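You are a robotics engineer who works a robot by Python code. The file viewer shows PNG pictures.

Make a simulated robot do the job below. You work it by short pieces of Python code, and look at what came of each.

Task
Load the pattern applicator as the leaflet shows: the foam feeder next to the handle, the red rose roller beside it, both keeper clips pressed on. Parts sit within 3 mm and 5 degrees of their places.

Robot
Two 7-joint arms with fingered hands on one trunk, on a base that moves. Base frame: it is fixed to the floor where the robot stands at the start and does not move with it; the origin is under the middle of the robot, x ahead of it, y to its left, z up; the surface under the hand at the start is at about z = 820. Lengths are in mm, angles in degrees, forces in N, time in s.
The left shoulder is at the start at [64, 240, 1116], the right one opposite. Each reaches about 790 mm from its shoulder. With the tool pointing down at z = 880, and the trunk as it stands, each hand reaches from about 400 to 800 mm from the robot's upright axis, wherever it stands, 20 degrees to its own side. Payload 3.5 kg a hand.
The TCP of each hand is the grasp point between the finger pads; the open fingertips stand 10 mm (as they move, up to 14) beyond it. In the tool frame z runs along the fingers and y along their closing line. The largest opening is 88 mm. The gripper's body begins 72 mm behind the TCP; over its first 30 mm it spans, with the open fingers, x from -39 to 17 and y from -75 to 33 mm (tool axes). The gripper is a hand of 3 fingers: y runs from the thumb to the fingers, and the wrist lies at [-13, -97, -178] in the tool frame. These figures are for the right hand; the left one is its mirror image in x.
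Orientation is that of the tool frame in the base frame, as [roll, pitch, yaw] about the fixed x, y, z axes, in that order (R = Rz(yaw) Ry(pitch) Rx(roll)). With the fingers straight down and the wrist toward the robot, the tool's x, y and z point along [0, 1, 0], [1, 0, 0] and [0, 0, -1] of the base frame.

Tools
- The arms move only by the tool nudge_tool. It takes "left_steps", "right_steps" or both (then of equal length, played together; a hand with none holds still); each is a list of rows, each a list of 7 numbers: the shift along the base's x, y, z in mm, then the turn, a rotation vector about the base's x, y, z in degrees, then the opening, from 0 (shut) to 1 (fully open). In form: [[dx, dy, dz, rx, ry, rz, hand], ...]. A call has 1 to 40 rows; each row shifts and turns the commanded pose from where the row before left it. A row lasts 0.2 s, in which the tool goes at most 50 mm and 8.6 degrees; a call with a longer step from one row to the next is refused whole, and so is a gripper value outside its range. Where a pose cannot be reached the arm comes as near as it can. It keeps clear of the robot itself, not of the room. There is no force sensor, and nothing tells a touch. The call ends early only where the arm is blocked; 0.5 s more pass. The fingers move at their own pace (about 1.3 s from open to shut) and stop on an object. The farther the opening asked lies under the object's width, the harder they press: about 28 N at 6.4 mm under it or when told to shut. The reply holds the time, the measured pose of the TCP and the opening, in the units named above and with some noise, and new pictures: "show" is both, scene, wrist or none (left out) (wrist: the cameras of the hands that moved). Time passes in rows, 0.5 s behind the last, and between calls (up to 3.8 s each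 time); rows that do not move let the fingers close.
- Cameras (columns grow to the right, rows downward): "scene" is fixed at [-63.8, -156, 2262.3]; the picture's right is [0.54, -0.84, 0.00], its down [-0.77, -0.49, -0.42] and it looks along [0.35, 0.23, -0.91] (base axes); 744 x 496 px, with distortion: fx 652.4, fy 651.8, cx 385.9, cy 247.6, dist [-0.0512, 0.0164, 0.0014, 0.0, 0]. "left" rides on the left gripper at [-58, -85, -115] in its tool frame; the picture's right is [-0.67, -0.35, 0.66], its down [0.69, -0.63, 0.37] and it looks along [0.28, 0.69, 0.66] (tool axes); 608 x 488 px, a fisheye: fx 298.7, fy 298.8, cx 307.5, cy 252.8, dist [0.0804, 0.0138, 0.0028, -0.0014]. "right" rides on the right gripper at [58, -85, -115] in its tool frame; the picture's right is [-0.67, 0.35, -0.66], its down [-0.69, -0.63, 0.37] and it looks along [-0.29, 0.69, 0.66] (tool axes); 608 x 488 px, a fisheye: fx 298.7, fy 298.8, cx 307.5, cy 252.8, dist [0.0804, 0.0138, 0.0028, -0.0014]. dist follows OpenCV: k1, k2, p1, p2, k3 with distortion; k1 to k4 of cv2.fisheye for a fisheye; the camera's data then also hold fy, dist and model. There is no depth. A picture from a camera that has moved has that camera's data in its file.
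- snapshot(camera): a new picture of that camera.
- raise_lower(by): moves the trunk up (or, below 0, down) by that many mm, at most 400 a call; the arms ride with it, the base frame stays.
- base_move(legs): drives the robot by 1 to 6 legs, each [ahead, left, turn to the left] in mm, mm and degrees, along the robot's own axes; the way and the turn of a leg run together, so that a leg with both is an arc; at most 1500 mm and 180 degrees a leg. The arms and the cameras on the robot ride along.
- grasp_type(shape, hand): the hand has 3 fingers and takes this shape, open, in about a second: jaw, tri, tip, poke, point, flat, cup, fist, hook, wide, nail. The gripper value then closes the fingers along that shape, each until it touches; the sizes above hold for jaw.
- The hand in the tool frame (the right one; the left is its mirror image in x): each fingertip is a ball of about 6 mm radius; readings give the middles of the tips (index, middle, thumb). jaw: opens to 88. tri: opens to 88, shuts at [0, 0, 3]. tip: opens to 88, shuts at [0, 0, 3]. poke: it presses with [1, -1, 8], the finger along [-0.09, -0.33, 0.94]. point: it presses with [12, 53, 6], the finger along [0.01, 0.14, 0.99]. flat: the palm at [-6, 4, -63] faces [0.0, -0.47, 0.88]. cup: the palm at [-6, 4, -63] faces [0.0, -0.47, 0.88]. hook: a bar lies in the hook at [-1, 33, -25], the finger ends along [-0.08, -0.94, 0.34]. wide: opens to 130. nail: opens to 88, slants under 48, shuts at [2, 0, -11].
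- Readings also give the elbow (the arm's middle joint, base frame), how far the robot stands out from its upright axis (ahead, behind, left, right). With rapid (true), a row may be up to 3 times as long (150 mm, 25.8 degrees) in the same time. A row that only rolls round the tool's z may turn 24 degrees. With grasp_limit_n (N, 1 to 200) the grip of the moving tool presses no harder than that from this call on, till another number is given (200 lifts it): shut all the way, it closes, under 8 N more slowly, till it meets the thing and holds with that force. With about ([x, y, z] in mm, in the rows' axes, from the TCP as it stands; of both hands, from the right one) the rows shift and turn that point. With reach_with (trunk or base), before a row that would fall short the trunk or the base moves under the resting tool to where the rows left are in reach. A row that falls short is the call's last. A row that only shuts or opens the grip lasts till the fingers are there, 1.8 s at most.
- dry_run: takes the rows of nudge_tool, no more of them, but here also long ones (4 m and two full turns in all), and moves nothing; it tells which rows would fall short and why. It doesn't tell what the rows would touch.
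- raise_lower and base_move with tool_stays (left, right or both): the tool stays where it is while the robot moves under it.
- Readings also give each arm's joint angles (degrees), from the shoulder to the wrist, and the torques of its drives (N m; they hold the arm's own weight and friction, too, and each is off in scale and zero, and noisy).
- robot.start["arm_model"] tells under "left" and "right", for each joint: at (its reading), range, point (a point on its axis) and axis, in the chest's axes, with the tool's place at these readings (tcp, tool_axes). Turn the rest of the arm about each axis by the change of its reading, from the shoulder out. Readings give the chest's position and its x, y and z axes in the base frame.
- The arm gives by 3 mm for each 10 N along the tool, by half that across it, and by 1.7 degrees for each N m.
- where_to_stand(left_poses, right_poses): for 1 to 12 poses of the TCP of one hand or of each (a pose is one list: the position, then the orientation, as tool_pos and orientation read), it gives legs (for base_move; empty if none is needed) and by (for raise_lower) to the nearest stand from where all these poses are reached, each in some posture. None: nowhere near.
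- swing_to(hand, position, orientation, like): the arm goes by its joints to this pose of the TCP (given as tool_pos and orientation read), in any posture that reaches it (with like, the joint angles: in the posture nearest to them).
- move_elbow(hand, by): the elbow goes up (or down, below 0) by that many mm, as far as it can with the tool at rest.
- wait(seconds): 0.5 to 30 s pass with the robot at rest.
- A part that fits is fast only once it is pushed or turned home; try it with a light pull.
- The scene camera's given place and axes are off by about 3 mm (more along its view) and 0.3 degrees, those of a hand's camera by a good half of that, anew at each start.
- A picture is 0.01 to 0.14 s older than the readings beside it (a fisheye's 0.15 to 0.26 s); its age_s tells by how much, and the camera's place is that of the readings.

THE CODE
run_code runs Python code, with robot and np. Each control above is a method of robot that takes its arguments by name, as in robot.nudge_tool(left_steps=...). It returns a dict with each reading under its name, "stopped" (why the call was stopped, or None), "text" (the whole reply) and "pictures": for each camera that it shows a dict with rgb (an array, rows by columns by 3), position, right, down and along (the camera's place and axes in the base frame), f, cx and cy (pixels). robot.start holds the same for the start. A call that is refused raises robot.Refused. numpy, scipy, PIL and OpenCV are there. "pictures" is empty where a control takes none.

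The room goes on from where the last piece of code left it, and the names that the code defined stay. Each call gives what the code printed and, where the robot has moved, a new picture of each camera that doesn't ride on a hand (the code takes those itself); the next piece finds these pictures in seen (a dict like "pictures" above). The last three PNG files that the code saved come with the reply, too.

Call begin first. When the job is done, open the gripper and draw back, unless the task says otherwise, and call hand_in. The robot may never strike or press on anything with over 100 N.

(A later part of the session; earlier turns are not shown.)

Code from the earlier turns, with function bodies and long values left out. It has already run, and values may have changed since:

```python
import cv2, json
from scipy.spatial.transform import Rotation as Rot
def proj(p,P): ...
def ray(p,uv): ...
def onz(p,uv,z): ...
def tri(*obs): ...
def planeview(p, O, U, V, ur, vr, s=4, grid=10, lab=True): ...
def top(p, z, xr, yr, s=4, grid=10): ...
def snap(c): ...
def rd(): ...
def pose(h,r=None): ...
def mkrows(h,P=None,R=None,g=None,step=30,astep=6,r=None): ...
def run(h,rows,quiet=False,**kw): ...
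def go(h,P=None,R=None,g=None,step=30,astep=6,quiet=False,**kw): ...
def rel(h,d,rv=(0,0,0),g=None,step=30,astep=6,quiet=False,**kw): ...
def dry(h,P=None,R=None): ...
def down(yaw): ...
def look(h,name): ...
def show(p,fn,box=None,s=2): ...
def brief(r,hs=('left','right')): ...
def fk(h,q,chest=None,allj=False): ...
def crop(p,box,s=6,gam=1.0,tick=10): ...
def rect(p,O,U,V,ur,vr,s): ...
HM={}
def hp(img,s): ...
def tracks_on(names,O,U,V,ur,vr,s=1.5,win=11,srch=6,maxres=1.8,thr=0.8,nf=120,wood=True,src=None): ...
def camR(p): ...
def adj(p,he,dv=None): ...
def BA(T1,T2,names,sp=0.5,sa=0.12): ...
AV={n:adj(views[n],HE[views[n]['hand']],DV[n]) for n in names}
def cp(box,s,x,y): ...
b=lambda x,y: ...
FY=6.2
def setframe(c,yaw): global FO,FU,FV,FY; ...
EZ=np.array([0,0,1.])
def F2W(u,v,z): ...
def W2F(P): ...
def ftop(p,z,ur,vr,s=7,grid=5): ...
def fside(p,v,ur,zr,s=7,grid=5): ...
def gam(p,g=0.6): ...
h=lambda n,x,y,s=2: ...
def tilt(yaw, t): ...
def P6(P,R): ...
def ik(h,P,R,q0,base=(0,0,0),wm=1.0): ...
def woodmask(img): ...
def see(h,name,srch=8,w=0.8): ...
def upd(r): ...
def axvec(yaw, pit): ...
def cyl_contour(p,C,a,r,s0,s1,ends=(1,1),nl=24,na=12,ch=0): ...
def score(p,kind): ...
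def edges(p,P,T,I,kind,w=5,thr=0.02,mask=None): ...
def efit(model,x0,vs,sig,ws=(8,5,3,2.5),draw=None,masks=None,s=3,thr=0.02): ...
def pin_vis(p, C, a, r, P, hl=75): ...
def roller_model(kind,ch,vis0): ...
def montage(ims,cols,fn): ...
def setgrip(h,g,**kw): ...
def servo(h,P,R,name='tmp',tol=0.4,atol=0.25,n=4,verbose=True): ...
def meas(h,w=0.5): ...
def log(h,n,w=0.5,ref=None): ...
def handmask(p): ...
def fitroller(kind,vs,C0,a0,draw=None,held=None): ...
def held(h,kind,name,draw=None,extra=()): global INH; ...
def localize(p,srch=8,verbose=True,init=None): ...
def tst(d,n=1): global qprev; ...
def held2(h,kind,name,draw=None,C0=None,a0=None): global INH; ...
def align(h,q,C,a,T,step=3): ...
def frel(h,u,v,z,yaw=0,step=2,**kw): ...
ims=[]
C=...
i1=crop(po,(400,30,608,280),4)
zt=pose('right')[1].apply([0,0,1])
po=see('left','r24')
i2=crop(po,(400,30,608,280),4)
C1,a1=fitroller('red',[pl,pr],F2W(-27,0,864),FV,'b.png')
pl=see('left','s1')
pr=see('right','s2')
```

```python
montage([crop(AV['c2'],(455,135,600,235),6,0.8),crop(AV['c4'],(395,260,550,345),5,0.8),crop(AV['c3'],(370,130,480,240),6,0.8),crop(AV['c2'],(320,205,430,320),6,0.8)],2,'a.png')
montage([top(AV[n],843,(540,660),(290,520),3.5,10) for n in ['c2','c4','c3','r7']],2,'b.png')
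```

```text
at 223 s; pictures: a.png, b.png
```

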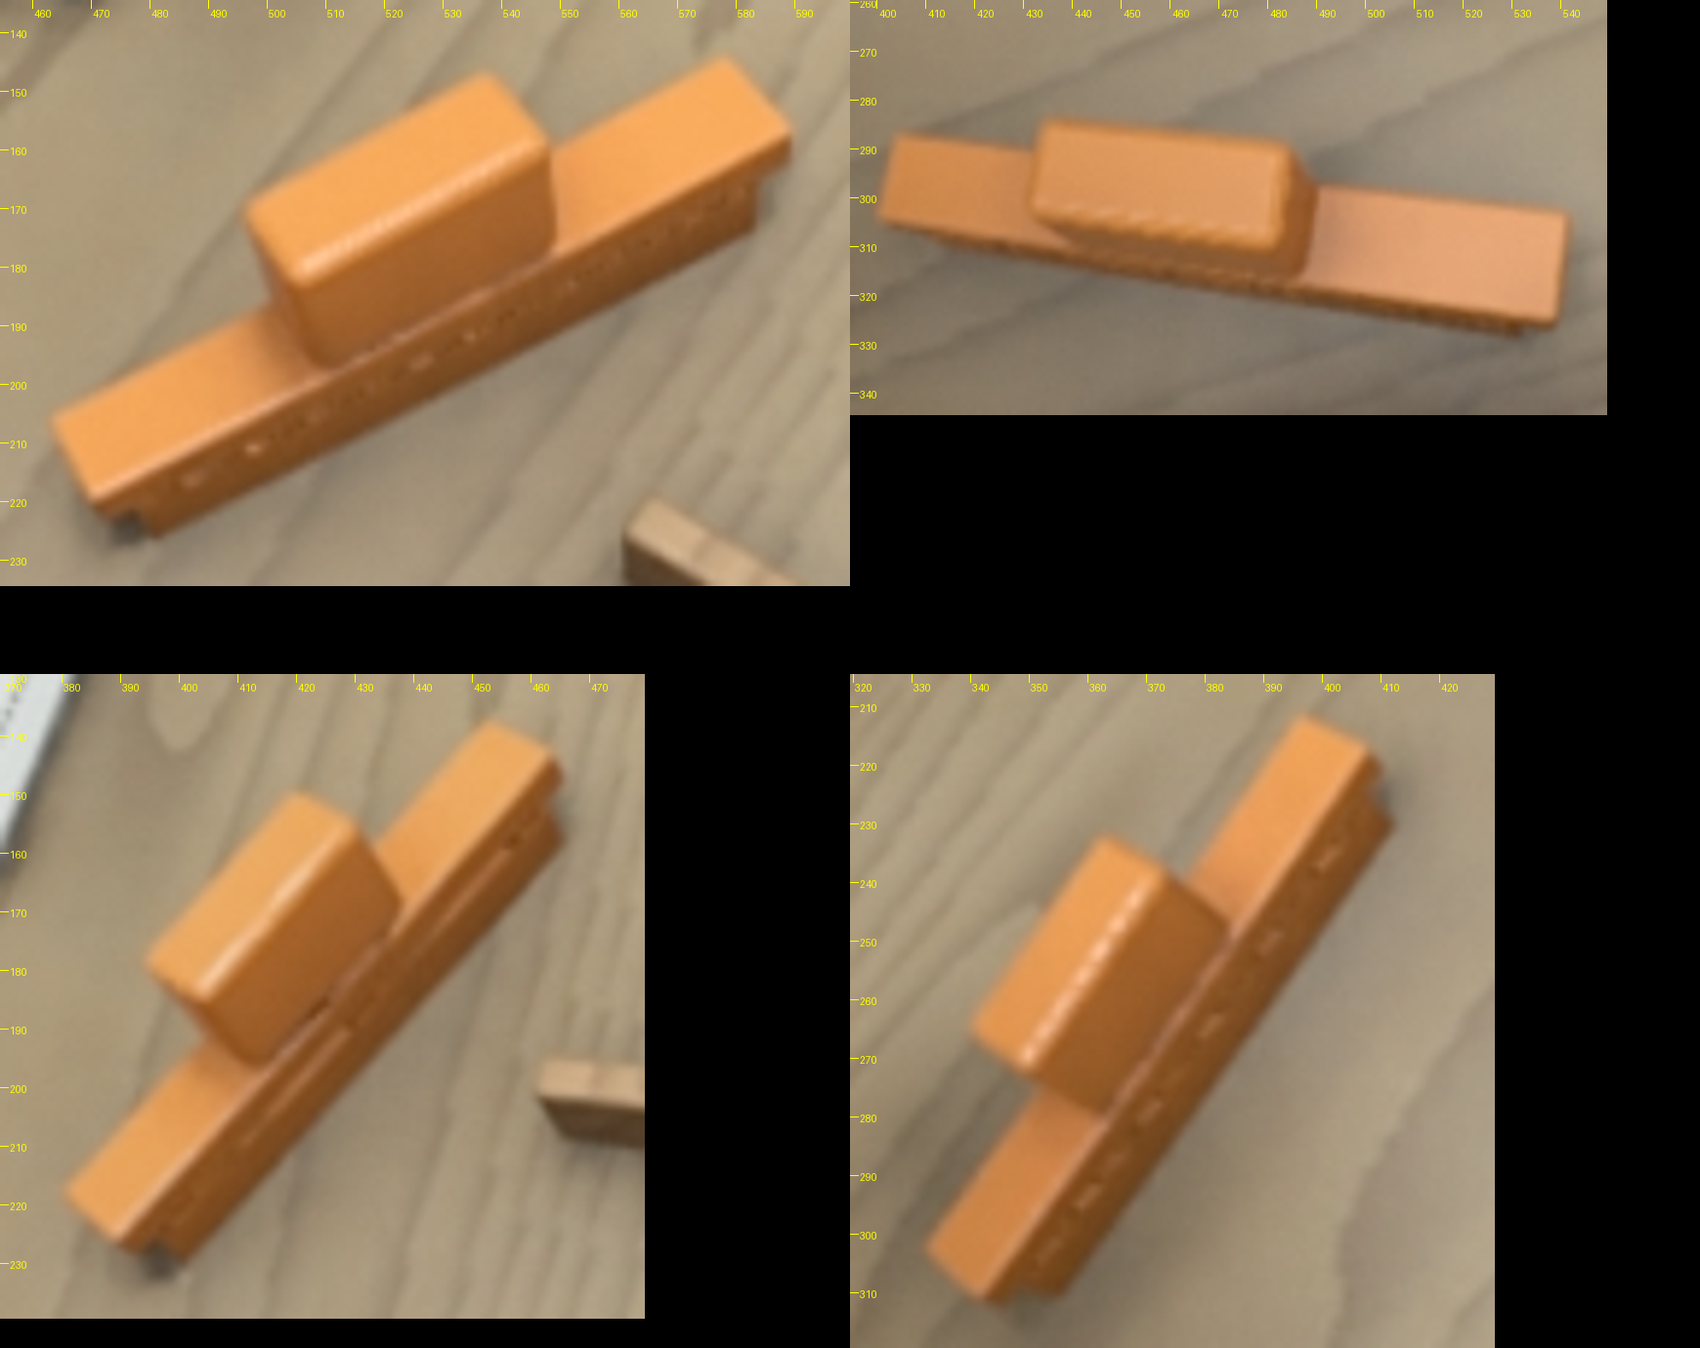

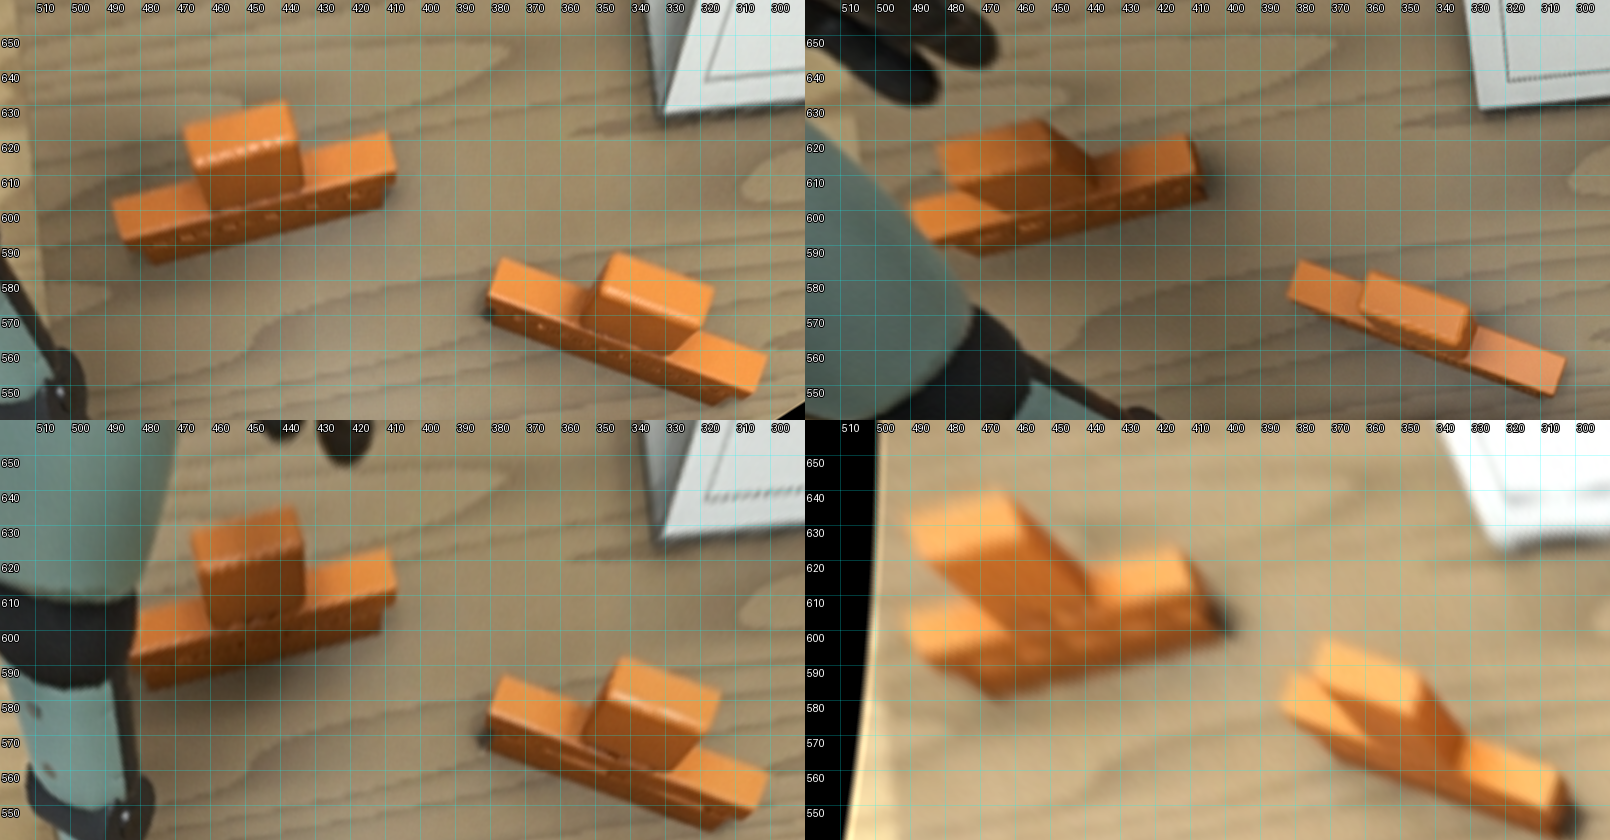

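```python
# clip frame: origin under the middle of the bar (its underside), x along, z up
def clip_boxes(d):
    L,W,H,Ls,Hs,Lt,Wt,Ht=d
    return [((-L,-W,0),(L,W,H)),((-Ls,-W,-Hs),(Ls,-3.3,0)),((-Ls,3.3,-Hs),(Ls,W,0)),((-Lt,-Wt,H),(Lt,Wt,Ht))]
EDG=[(ax,i,j) for ax in range(3) for i in (0,1) for j in (0,1)]
def box_pts(d,ns):
    P=[];T=[]
    for b,(lo,hi) in enumerate(clip_boxes(d)):
        lo=np.array(lo);hi=np.array(hi);B=[lo,hi]
        for ax,i,j in EDG:
            o=[k for k in range(3) if k!=ax];n=ns[b][ax]
            X=np.zeros((n,3));X[:,o[0]]=B[i][o[0]];X[:,o[1]]=B[j][o[1]];X[:,ax]=lo[ax]+(hi[ax]-lo[ax])*(np.arange(n)+1)/(n+1)
            P.append(X);T.append(np.tile(np.eye(3)[ax],(n,1)))
    return np.concatenate(P),np.concatenate(T)
NS=[(20,5,2),(16,1,2),(16,1,2),(8,4,6)]
def hits(O,X,d):
    D=X-O;h=np.zeros(len(X),bool)
    for lo,hi in clip_boxes(d):
        t0=(np.array(lo)-O)/D;t1=(np.array(hi)-O)/D
        h|=np.minimum(t0,t1).max(1)<np.maximum(t0,t1).min(1)
    return h
def clipR(x): return Rot.from_euler('ZYX',[x[3],x[4],x[5]],degrees=True)
def clip_model(dims=None):
    cache={}
    def m(x,p):
        d=x[6:] if dims is None else dims
        R=clipR(x);P,T=box_pts(d,NS)
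        if id(p) not in cache:
            O=R.inv().apply(p['position']-x[:3]);N=np.cross(T,P-O);N/=np.linalg.norm(N,axis=1)[:,None]
            a=hits(O,P+0.15*N,d)|hits(O,P+1.5*N,d);b=hits(O,P-0.15*N,d)|hits(O,P-1.5*N,d)
            k=a^b;cache[id(p)]=(k,np.where(a[:,None],N,-N)[k])
        k,N=cache[id(p)]
        Pw=R.apply(P[k])+x[:3]
        return [(Pw,R.apply(T[k]),Pw+R.apply(N)*10,'orange')]
    return m
_score=score
def score(p,kind):
    if kind=='orange':
        if 'sc_o' not in p:
            f=(p['rgb'].astype(float)/255)**2.0;R,G,B=f[...,0],f[...,1],f[...,2]
            p['sc_o']=(R-1.0*G-0.5*B)/(R+0.25)
        return p['sc_o']
    return _score(p,kind)
D0=[40.2,5.6,5,36.5,6,14,5.3,22]
xa=efit(clip_model(),[567,342.5,838,70.5,0,0,*D0],[AV[n] for n in ['c2','c3','c4','c1','y1','y4']],[5,5,5,5,.01,.01,2,1,2,2,2,2,1,4],draw='a.png',ws=(6,4,3,2.5))
xb=efit(clip_model(),[607,448.5,838,104,0,0,*xa[6:]],[AV[n] for n in ['c2','c3','c4','c1','y1','y4']],[5,5,5,5,.01,.01,2,1,2,2,2,2,1,4],draw='b.png',ws=(6,4,3,2.5))
```

```text
fit [565.91 341.94 842.01  69.67   0.     0.    40.3    5.81   4.23  36.21   9.86  13.72   5.12  22.29] sd [0.05 0.03 0.33 0.07 0.01 0.01 0.04 0.05 0.35 0.08 0.34 0.05 0.1  0.35] n 413 med px 0.15
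fit [604.56 446.81 841.57 104.18   0.    -0.    40.02   5.54   5.56  36.16   9.05  13.94   5.11  23.1 ] sd [0.11 0.05 0.35 0.1  0.01 0.01 0.06 0.11 0.4  0.1  0.33 0.05 0.19 0.39] n 372 med px 0.12
at 223 s; pictures: a.png, b.png
```

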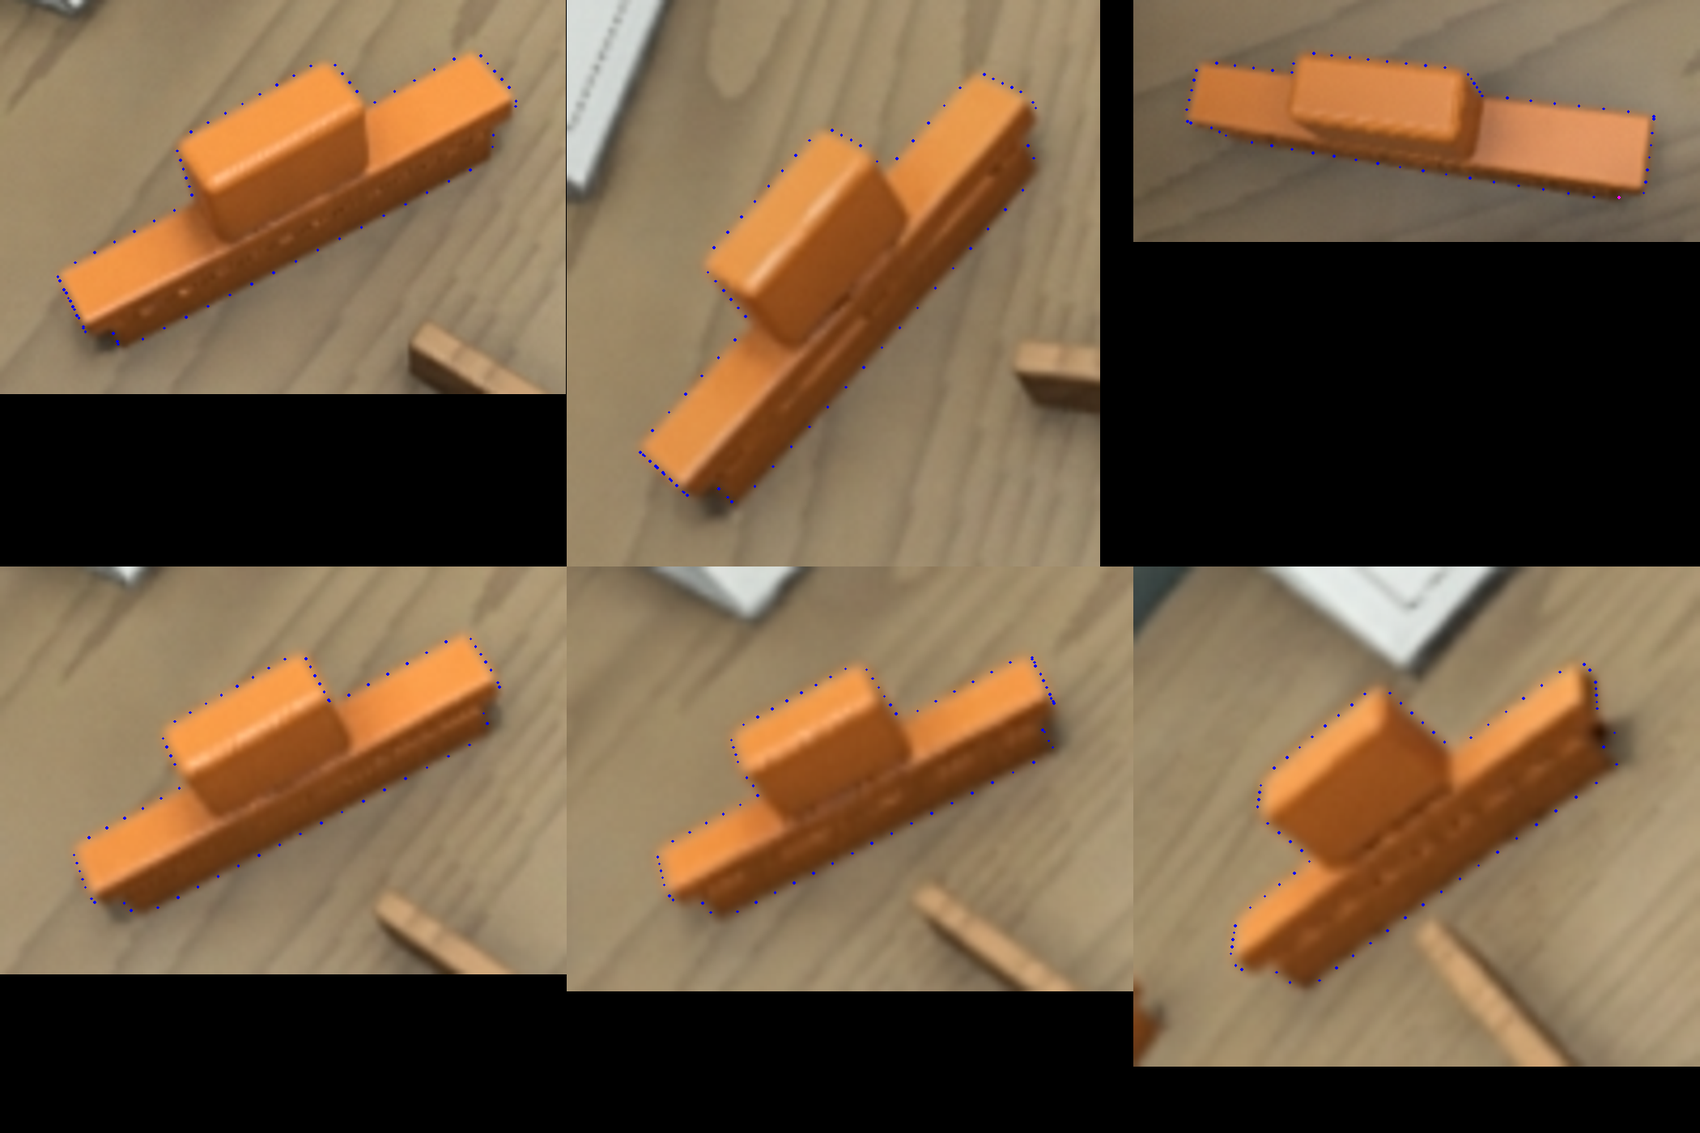

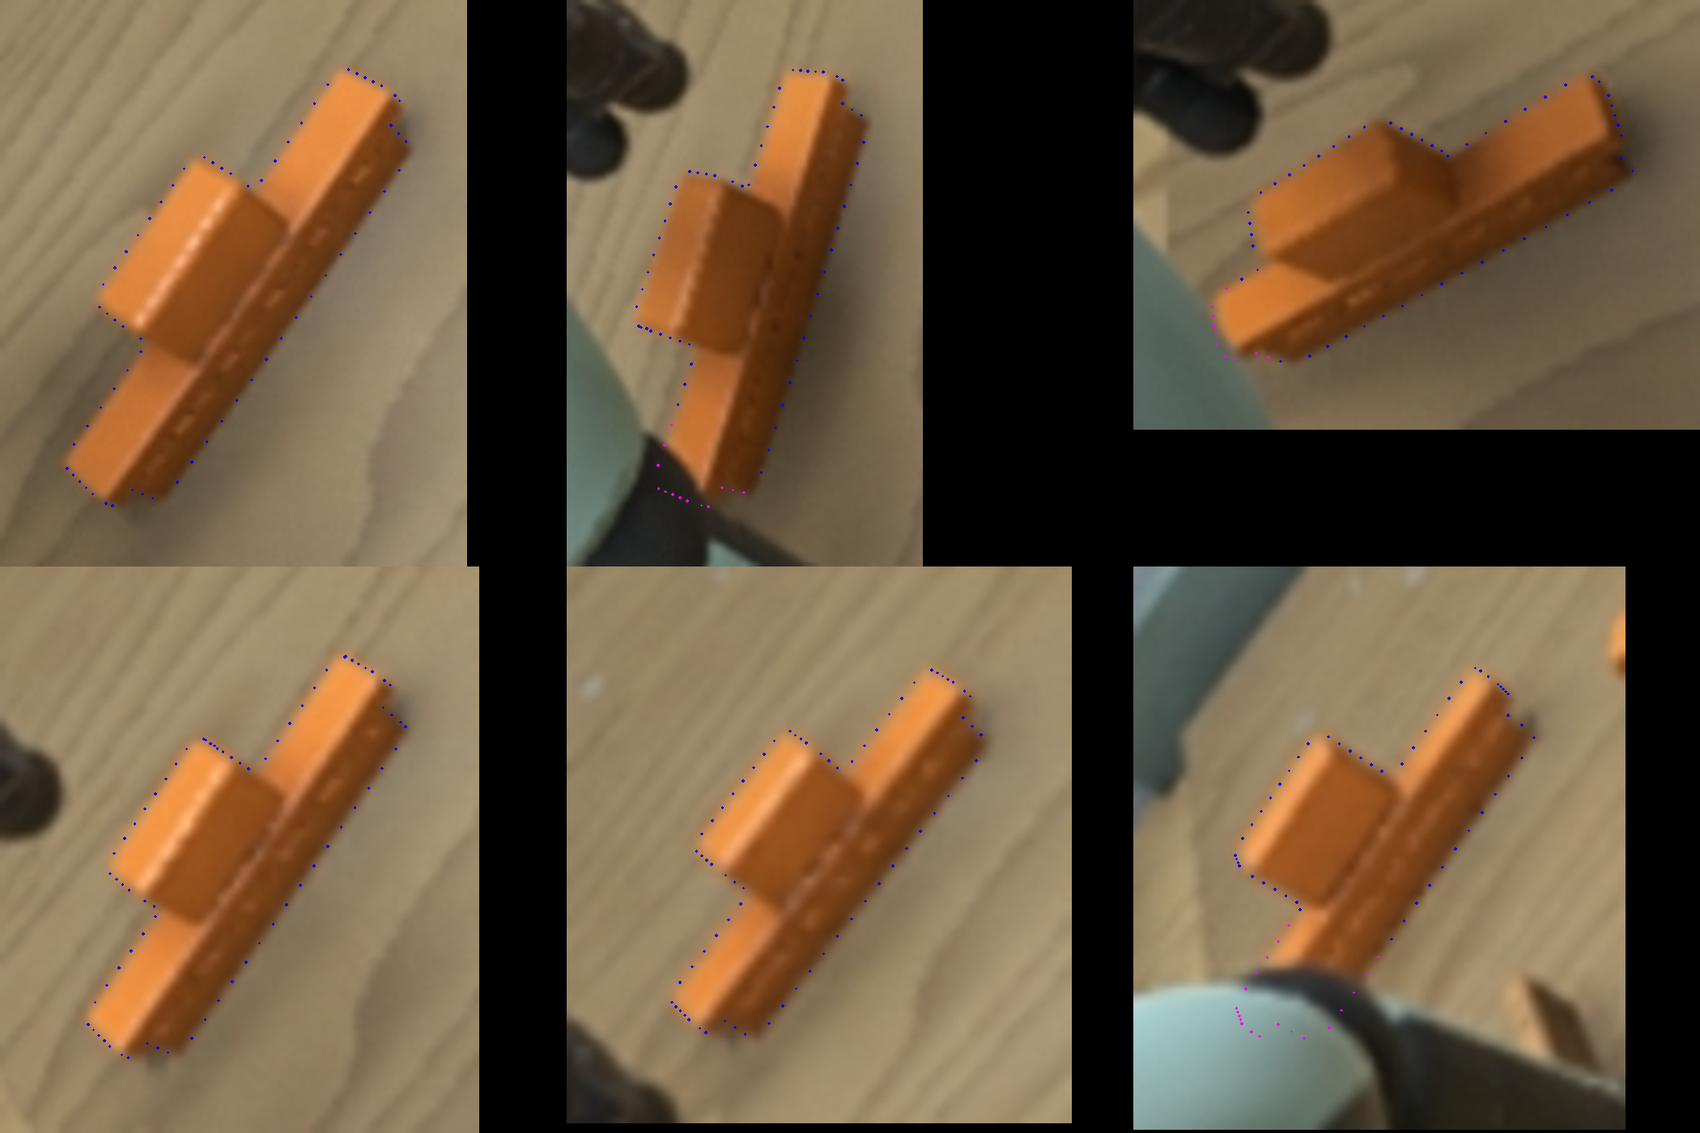

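```python
DC=np.array([40.15,5.7,4.9,36.2,9.45,13.85,5.12,22.7])
CA=np.array([565.9,341.95,841.75]);YA=69.67;CB=np.array([604.56,446.8,841.75]);YB=104.18
for base in [(-137,121,0),(-90,121,0),(-90,121,-50)]:
    print(base);q0=rd()['left_joint angles']
    for p6 in [P6([566,342,859],down(-20)),P6([605,447,859],down(14)),P6(F2W(0,83,950),down(-84)),P6(F2W(0,83,899),down(-84)),P6(F2W(0,-83,899),down(-84))]:
        o=ik('left',np.array(p6[:3]),Rot.from_euler('xyz',p6[3:],degrees=True),q0,base);q0=o[0];print('   L',np.round(p6),*o)
    q0=rd()['right_joint angles']
    for p6 in [P6(F2W(-100,25,935),down(6)),P6(F2W(-100,-141,935),down(6))]:
        o=ik('right',np.array(p6[:3]),Rot.from_euler('xyz',p6[3:],degrees=True),q0,base);q0=o[0];print('   R',np.round(p6),*o)
```

```text
(-137, 121, 0)
   L [ 566.  342.  859. -180.    0.   70.] [ 69.  40. -42.  57.  79. -66.  22.] 0.0 [ 206.  475. 1032.]
   L [605. 447. 859. 180.   0. 104.] [ 75.  37. -42.  36.  64. -65.  45.] 0.0 [ 222.  452. 1055.]
   L [393. 204. 950. 180.   0.   6.] [  63.   36.  -26.   90.  115. -108.    1.] 0.0 [ 196.  467. 1003.]
   L [393. 204. 899. 180.   0.   6.] [ 61.  38. -33.  89. 111. -96.  -7.] 0.0 [185. 479. 992.]
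   L [410.  39. 899. 180.   0.   6.] [ 80.  20. -53.  68. 106. -78.  -7.] 0.0 [ 235.  360. 1044.]
   R [ 299.  136.  935. -180.    0.   96.] [ 103.   37.  -85.  120.   87. -102.  135.] 0.0 [ 241. -165. 1174.]
   R [ 317.  -29.  935. -180.    0.   96.] [  73.   66.  -59.  133.   81. -101.  109.] 0.0 [ 155. -331. 1103.]
(-90, 121, 0)
   L [ 566.  342.  859. -180.    0.   70.] [ 67.  51. -52.  76.  80. -64.  35.] 0.0 [ 228.  526. 1045.]
   L [605. 447. 859. 180.   0. 104.] [ 68.  50. -50.  63.  68. -71.  63.] 0.0 [ 233.  519. 1049.]
   L [393. 204. 950. 180.   0.   6.] [ 63.  46. -35. 103. 117. -95.   4.] 0.0 [ 229.  513. 1026.]
   L [393. 204. 899. 180.   0.   6.] [ 58.  45. -37. 102. 111. -90.  -2.] 0.0 [216. 513. 999.]
   L [410.  39. 899. 180.   0.   6.] [ 78.  25. -56.  83. 102. -76.   3.] 0.0 [ 278.  388. 1037.]
   R [ 299.  136.  935. -180.    0.   96.] [ 110.   35.  -90.  128.   90. -102.  147.] 0.0 [ 285. -146. 1207.]
   R [ 317.  -29.  935. -180.    0.   96.] [  74.   68.  -62.  143.   83. -105.  118.] 0.0 [ 196. -338. 1114.]
(-90, 121, -50)
   L [ 566.  342.  859. -180.    0.   70.] [ 67.  51. -43.  78.  83. -75.  37.] 0.0 [230. 525. 999.]
   L [605. 447. 859. 180.   0. 104.] [ 70.  52. -45.  66.  72. -79.  63.] 0.0 [ 235.  524. 1015.]
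   L [393. 204. 950. 180.   0.   6.] [ 69.  48. -34. 103. 123. -99.   9.] 0.0 [ 241.  510. 1004.]
   L [393. 204. 899. 180.   0.   6.] [ 64.  47. -37. 103. 117. -93.   3.] 0.0 [229. 515. 979.]
   L [410.  39. 899. 180.   0.   6.] [ 80.  25. -50.  84. 105. -84.   8.] 0.0 [ 284.  383. 1004.]
   R [ 299.  136.  935. -180.    0.   96.] [124.  39. -93. 128.  97. -92. 142.] 0.0 [ 260. -145. 1226.]
   R [ 317.  -29.  935. -180.    0.   96.] [  84.   72.  -60.  143.   94. -105.  118.] 0.0 [ 195. -338. 1107.]
at 223 s; pictures: none, as the robot has not moved
```

```python
rel('left',[0,0,70],quiet=True);rel('right',[-40,0,50],quiet=True)
r=upd(robot.base_move(legs=[[25,0,0]]));print(r['stopped'],r['robot x, y, heading'])
dry('left',CA+[0,0,70],down(YA-90))
go('left',CA+[0,0,70],down(YA-90),g=0.3,step=20)
q=servo('left',CA+[0,0,45],down(YA-90),'k1',tol=0.5,n=3);show(q,'a.png')
x=efit(clip_model(DC),[*CA,YA,0,0],[q],[3,3,.05,3,.01,.01],masks=[handmask(q)],draw='b.png',ws=(4,3,2.5))
```

```text
None [-116.4, 122.2, 0.1]
every row is in reach
left fingertips at the last pose, as now bent (base frame): [[602.0, 323.0, 909.0], [607.0, 337.0, 909.0], [526.0, 356.0, 910.0]]
left joints allow a turn about the tool's z of: [50.0, -100.0]
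left [567.0, 340.1, 911.7] [-179.9, -0.1, 69.4] gap 26.5 q [73.0, 51.1, -50.2, 72.4, 86.7, -70.1, 33.2] elb [221.1, 517.3, 1070.4]
 err [ -0.93  -0.07 -25.13] [ 0.01 -0.06  0.29] bias [-0.3  2.   0.3]
 err [ 1.51 -0.85  0.47] [ 0.02 -0.11 -0.21] bias [ 0.5  1.7 -0.1]
 err [-0.36  0.08  0.2 ] [ 0.01 -0.09 -0.22] bias [1.  1.5 0.9]
fit [565.56 342.16 841.76  69.82   0.     0.  ] sd [0.08 0.07 0.05 0.23 0.01 0.01] n 39 med px 0.10
at 232 s; pictures: scene, a.png, b.png
```

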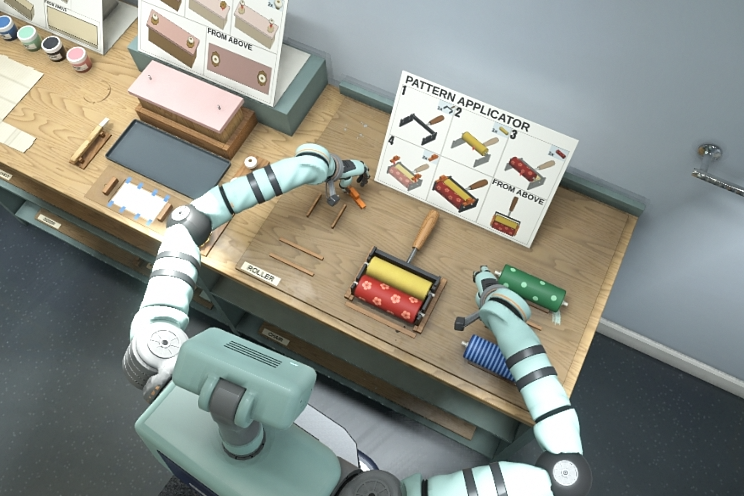

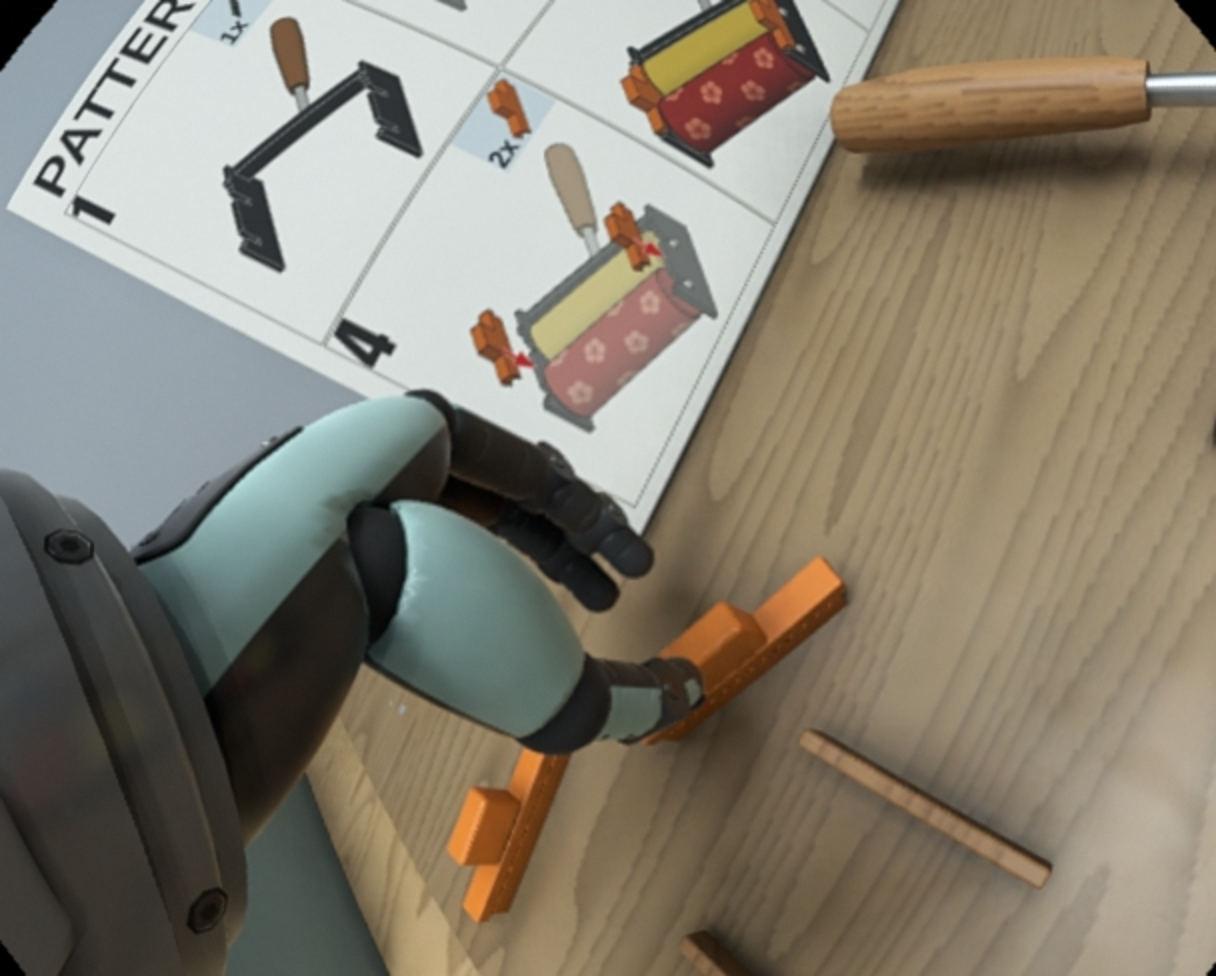

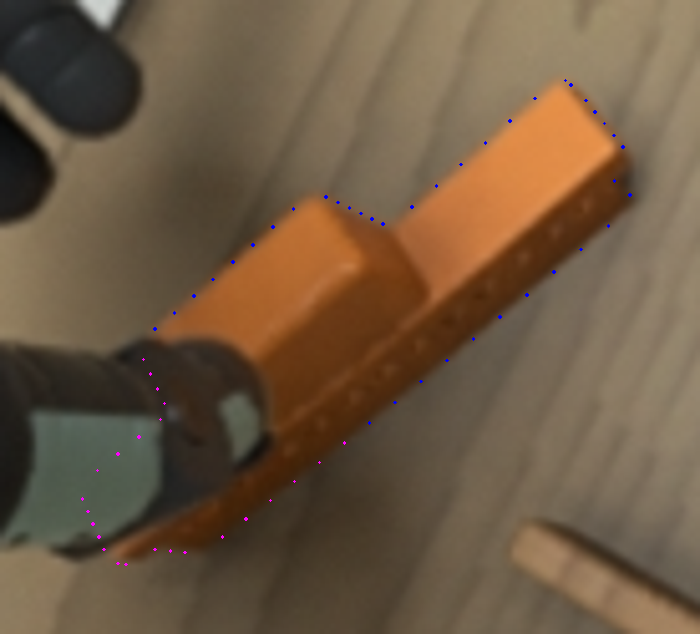

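```python
rel('left',[0,0,-28],step=5,quiet=True)
q=servo('left',CA+[0,0,16.7],down(YA-90),'k2',tol=0.5,atol=0.4,n=3)
setgrip('left',0.0,grasp_limit_n=15)
q=see('left','k3');i1=crop(q,(250,200,450,400),4,0.8)
rel('left',[0,0,40],step=6,quiet=True);print(rd()['left_fingertips'],rd()['left_finger_gap'])
q=see('left','k4');i2=crop(q,(250,200,450,400),4,0.8)
montage([i1,i2],2,'a.png')
```

```text
err [-0.35  0.67 -0.51] [ 0.03 -0.1  -0.2 ] bias [0.5 2.1 0.9]
 err [ 0.2  -0.64  0.22] [ 0.02 -0.09 -0.21] bias [0.  1.4 0.2]
 err [-0.38 -0.07 -0.03] [-0.26  0.27  0.3 ] bias [-0.2  0.8  1. ]
gap 8.0 [[-5.4, 8.5, 2.7], [8.4, 8.5, 3.1], [0.0, -12.2, 1.6]]
loc left dv [-0.88 -0.24 -0.31  0.07  0.01  0.06] tcp [566.29 342.05 858.42] true-read [-0.21  0.85  0.92]
[[-4.3, 7.9, 2.9], [8.4, 8.5, 3.1], [-0.3, -10.9, 2.9]] 6.1
loc left dv [ 0.26  0.58  0.29  0.03  0.04 -0.06] tcp [565.43 341.59 898.12] true-read [-0.27  1.39 -0.38]
at 241 s; pictures: scene, a.png
```

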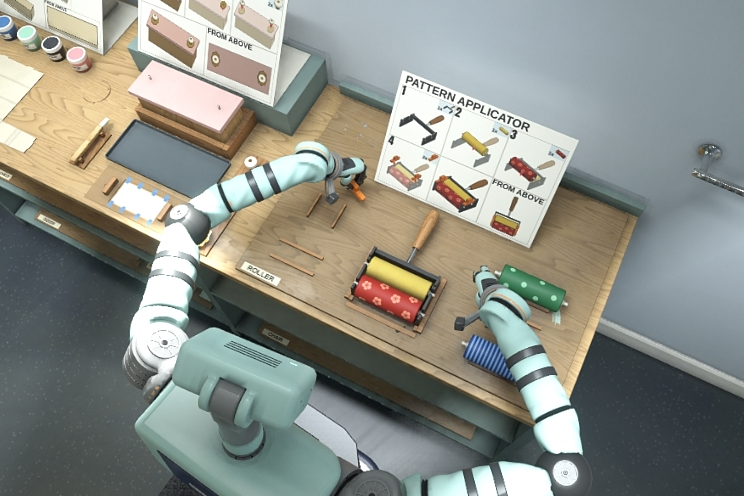

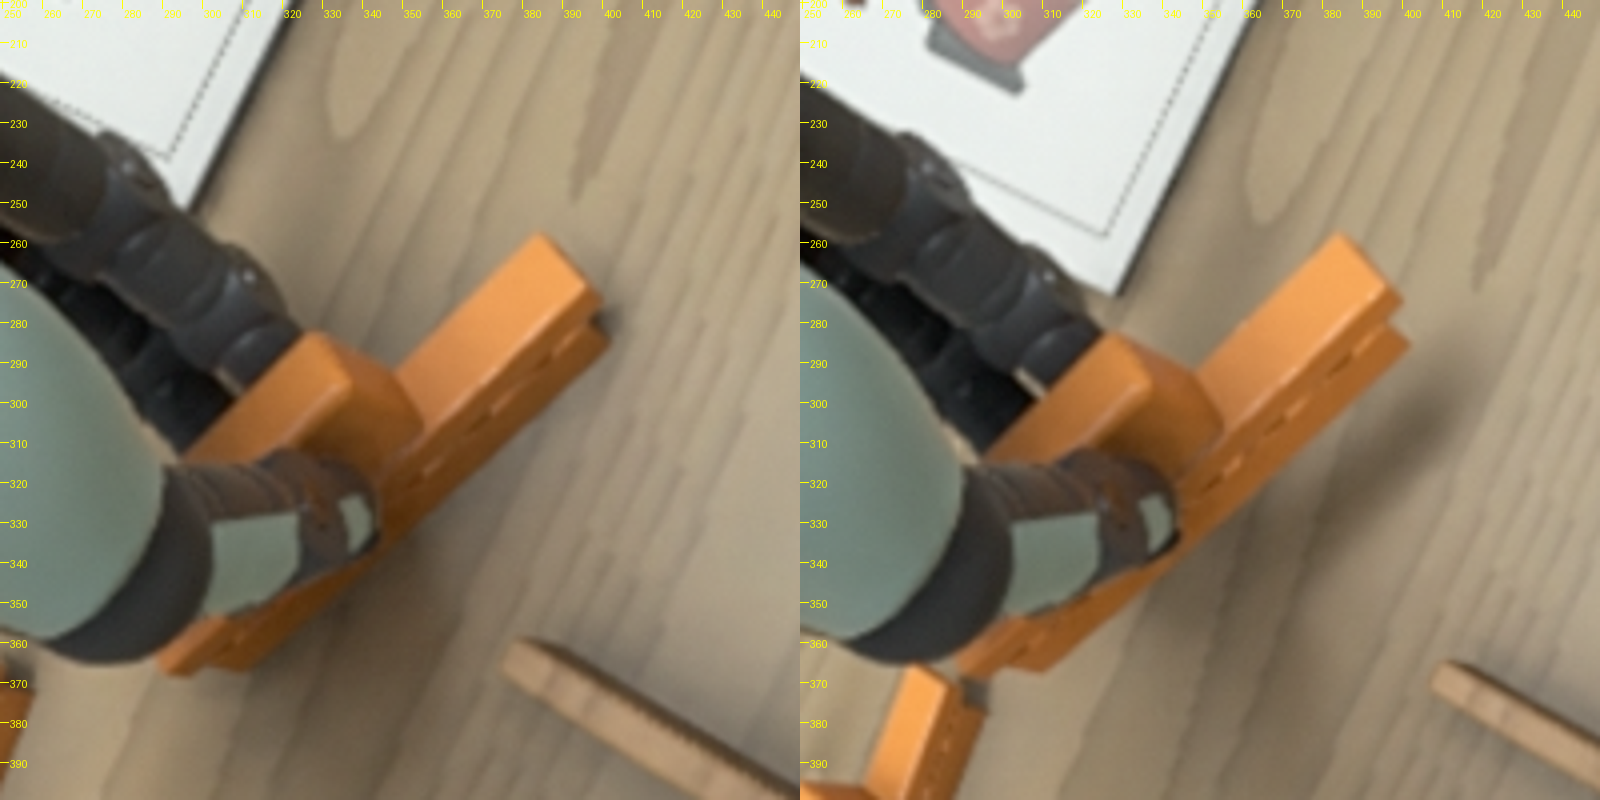

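```python
q=AV['k4']
mk=HM['left'].copy();mk[:]=255
def clipmask(p):
    m=np.full((488,608),255,np.uint8);m[:3]=0;m[-3:]=0;m[:,:3]=0;m[:,-3:]=0
    if p['hand']=='left':
        cv2.fillPoly(m,[np.array([(150,250),(262,255),(292,310),(325,308),(345,318),(348,338),(325,352),(295,366),(270,372),(150,330)])],0)
    else: m=HM['right']
    return m
def fitclip(vs,c0,R0c,draw=None,sig=(3,3,3,4,4,4),ws=(7,4,3,2.5)):
    x=efit(clip_model(DC),[*c0,*R0c.as_euler('ZYX',degrees=True)],vs,sig,masks=[clipmask(p) for p in vs],draw=draw,ws=ws)
    return x[:3],clipR(x)
c,Rc=fitclip([q],q['tcp']+[-1,0,-16.7],Rot.from_euler('z',YA,degrees=True),'a.png')
CI=(q['R'].inv().apply(c-q['tcp']),q['R'].inv()*Rc);print(CI[0],CI[1].as_matrix().round(3))
rel('left',[0,0,60],step=15,quiet=True)
dry('left',F2W(0,83.1,955),down(-83.8))
go('left',F2W(0,83.1,955),down(-83.8),step=15,astep=4)
dry('right',F2W(-105,25,945),down(6.2))
```

```text
fit [565.46 341.67 881.65  71.27  -0.05   2.48] sd [0.27 0.07 0.41 0.27 0.41 0.4 ] n 46 med px 0.08
[-0.01702534 -0.04282314 16.47368819] [[ 0.999 -0.033  0.006]
 [-0.033 -0.998  0.046]
 [ 0.005 -0.046 -0.999]]
every row is in reach
left fingertips at the last pose, as now bent (base frame): [[391.0, 196.0, 951.0], [404.0, 198.0, 951.0], [393.0, 216.0, 952.0]]
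left joints allow a turn about the tool's z of: [60.0, -170.0]
left [392.2, 204.6, 955.4] [179.8, 0.2, 6.3] gap 6.4 q [70.8, 51.0, -44.8, 99.5, 119.9, -85.6, -1.8] elb [216.6, 518.5, 1067.9]
every row is in reach
right fingertips at the last pose, as now bent (base frame): [[335.0, 145.0, 943.0], [336.0, 131.0, 943.0], [253.0, 131.0, 944.0]]
at 246 s; pictures: scene, a.png
```

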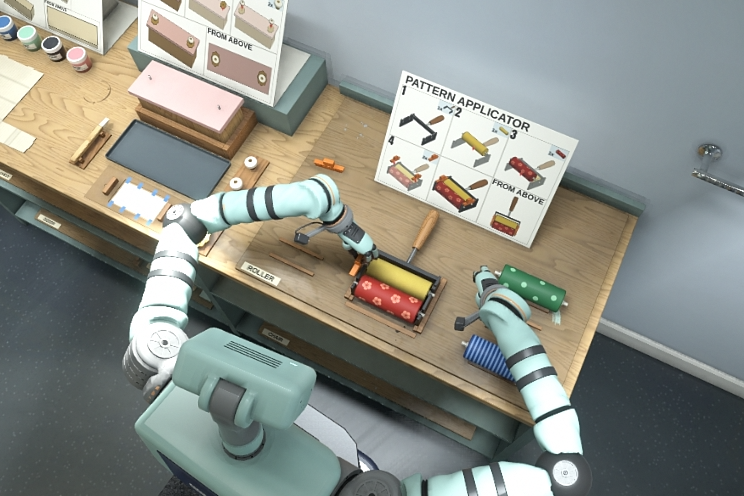

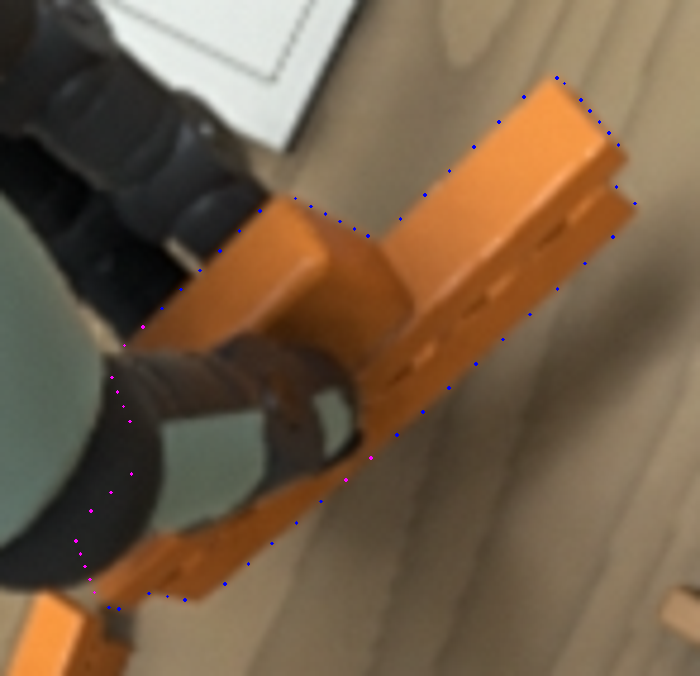

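```python
go('right',F2W(-105,-80,970),down(6.2),g=0.2,step=20,quiet=True)
go('right',F2W(-105,25,945),down(6.2),step=15)
def clipstate(name,draw=None,use=(1,1)):
    global CI
    q=see('left',name,w=0.5);po=see('right',name+'o',w=0.5)
    c,Rc=fitclip([p for p,k in zip([q,po],use) if k],q['tcp']+q['R'].apply(CI[0]),q['R']*CI[1],draw,sig=(2,2,2,2,2,2),ws=(5,4,3,2.5))
    CI=(q['R'].inv().apply(c-q['tcp']),q['R'].inv()*Rc)
    e=(Rot.from_euler('z',-FY,degrees=True)*Rc).as_euler('ZYX',degrees=True)
    print('clip',W2F(c).round(2),'yaw,pitch,roll',e.round(2),'skirt ends',W2F(c+Rc.apply([36,0,-9.4])).round(2),W2F(c+Rc.apply([-36,0,-9.4])).round(2),'| in hand',CI[0].round(2),(Rot.from_euler('x',180,degrees=True)*CI[1]).as_rotvec(degrees=True).round(2),'tcp',W2F(q['tcp']).round(2))
    return q,po,c,Rc
q,po,c,Rc=clipstate('k5','a.png')
montage([show(q,None,s=1.4),show(po,None,s=1.4)],2,'b.png')
```

```text
right joints allow a turn about the tool's z of: [60.0, -160.0]
right [295.1, 134.9, 946.6] [-179.5, -0.3, 95.8] gap 19.1 q [109.0, 37.6, -86.9, 126.1, 91.5, -102.3, 142.5] elb [261.9, -155.6, 1206.7]
loc left dv [ 1.11 -1.75  0.05  0.02  0.02  0.12] tcp [393.46 207.04 955.48] true-read [2.16 2.24 0.48]
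loc right dv [ 0.52 -0.31  0.63  0.03  0.12 -0.03] tcp [295.01 134.49 946.97] true-read [-0.09 -0.51  0.37]
fit [393.29 207.36 939.01   7.03   1.12   3.5 ] sd [0.1  0.05 0.14 0.12 0.41 0.24] n 142 med px 0.41
clip [  1.08  85.94 939.01] yaw,pitch,roll [0.83 1.12 3.5 ] skirt ends [ 36.87  87.04 928.92] [-35.11  85.99 930.33] | in hand [-0.08 -0.39 16.47] [3.68 0.93 0.58] tcp [  1.21  85.61 955.48]
at 252 s; pictures: scene, a.png, b.png
```

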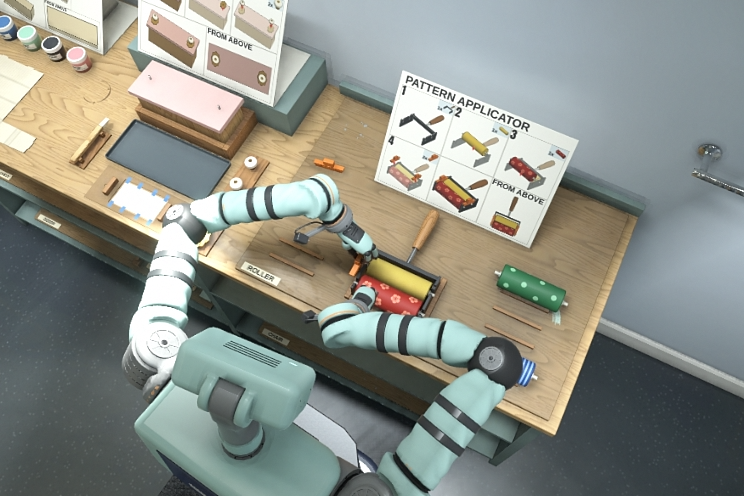

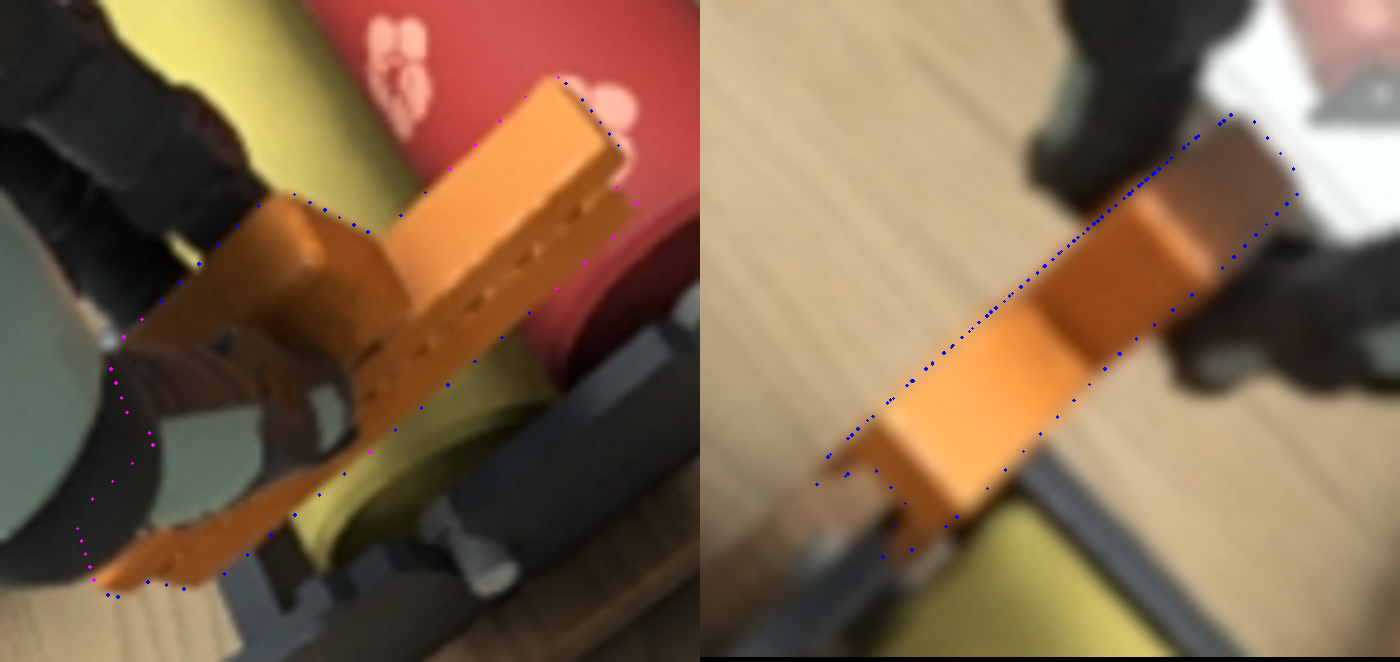

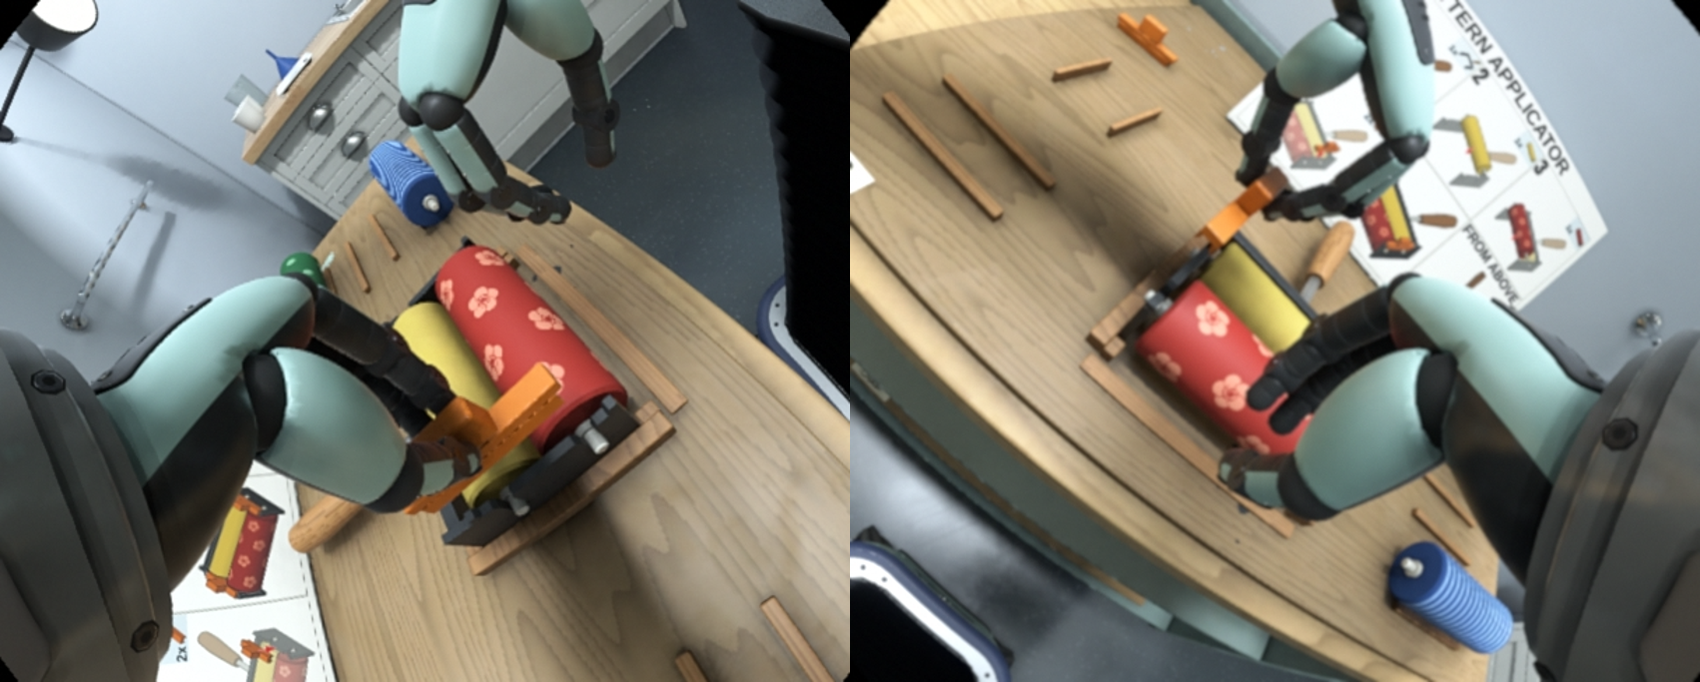

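```python
def clipalign(q,c,Rc,T,gain=1.0,step=3,rot=True):
    rv=(Rot.from_euler('z',FY,degrees=True)*Rc.inv()).as_rotvec(degrees=True)*gain*rot
    d=T-(q['tcp']+Rot.from_rotvec(rv,degrees=True).apply(c-q['tcp']))
    print('move',d.round(2),rv.round(2));rel('left',d,rv,step=step,astep=1,quiet=True)
clipalign(q,c,Rc,F2W(0.3,83.1,897),gain=0.9,step=6)
q,po,c,Rc=clipstate('k6','a.png')
def endview(p,u,v0,zr=(865,925),s=14,w=18): return planeview(p,F2W(u,0,0),FV,EZ,(v0+w,v0-w),zr,s,5)
montage([endview(gam(po,0.7),-36.2,83),ftop(gam(po,0.7),882.1,(-55,65),(65,101),7),ftop(gam(q,0.7),882.1,(-55,75),(65,101),6.5)],3,'b.png')
fside(gam(q,0.7),87.5,(-55,60),(865,925),12).save('c.png')
```

```text
move [ -0.85  -2.04 -42.01] [-3.01 -1.36 -0.72]
loc left dv [ 0.04 -0.57  0.94  0.08  0.07  0.02] tcp [393.16 204.21 914.47] true-read [-0.14  2.61  0.67]
loc right dv [ 0.56 -0.02  0.63  0.    0.13 -0.05] tcp [295.01 134.68 946.98] true-read [-0.09 -0.32  0.38]
fit [393.25 203.77 898.26   5.9   -0.05   0.09] sd [0.09 0.07 0.14 0.14 0.25 0.24] n 113 med px 0.30
clip [  0.66  82.38 898.26] yaw,pitch,roll [-0.3  -0.05  0.09] skirt ends [ 36.66  82.21 888.89] [-35.33  82.59 888.83] | in hand [-0.09 -0.49 16.21] [3.4  0.44 0.42] tcp [  0.61  82.83 914.47]
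at 255 s; pictures: scene, a.png, b.png, c.png
```

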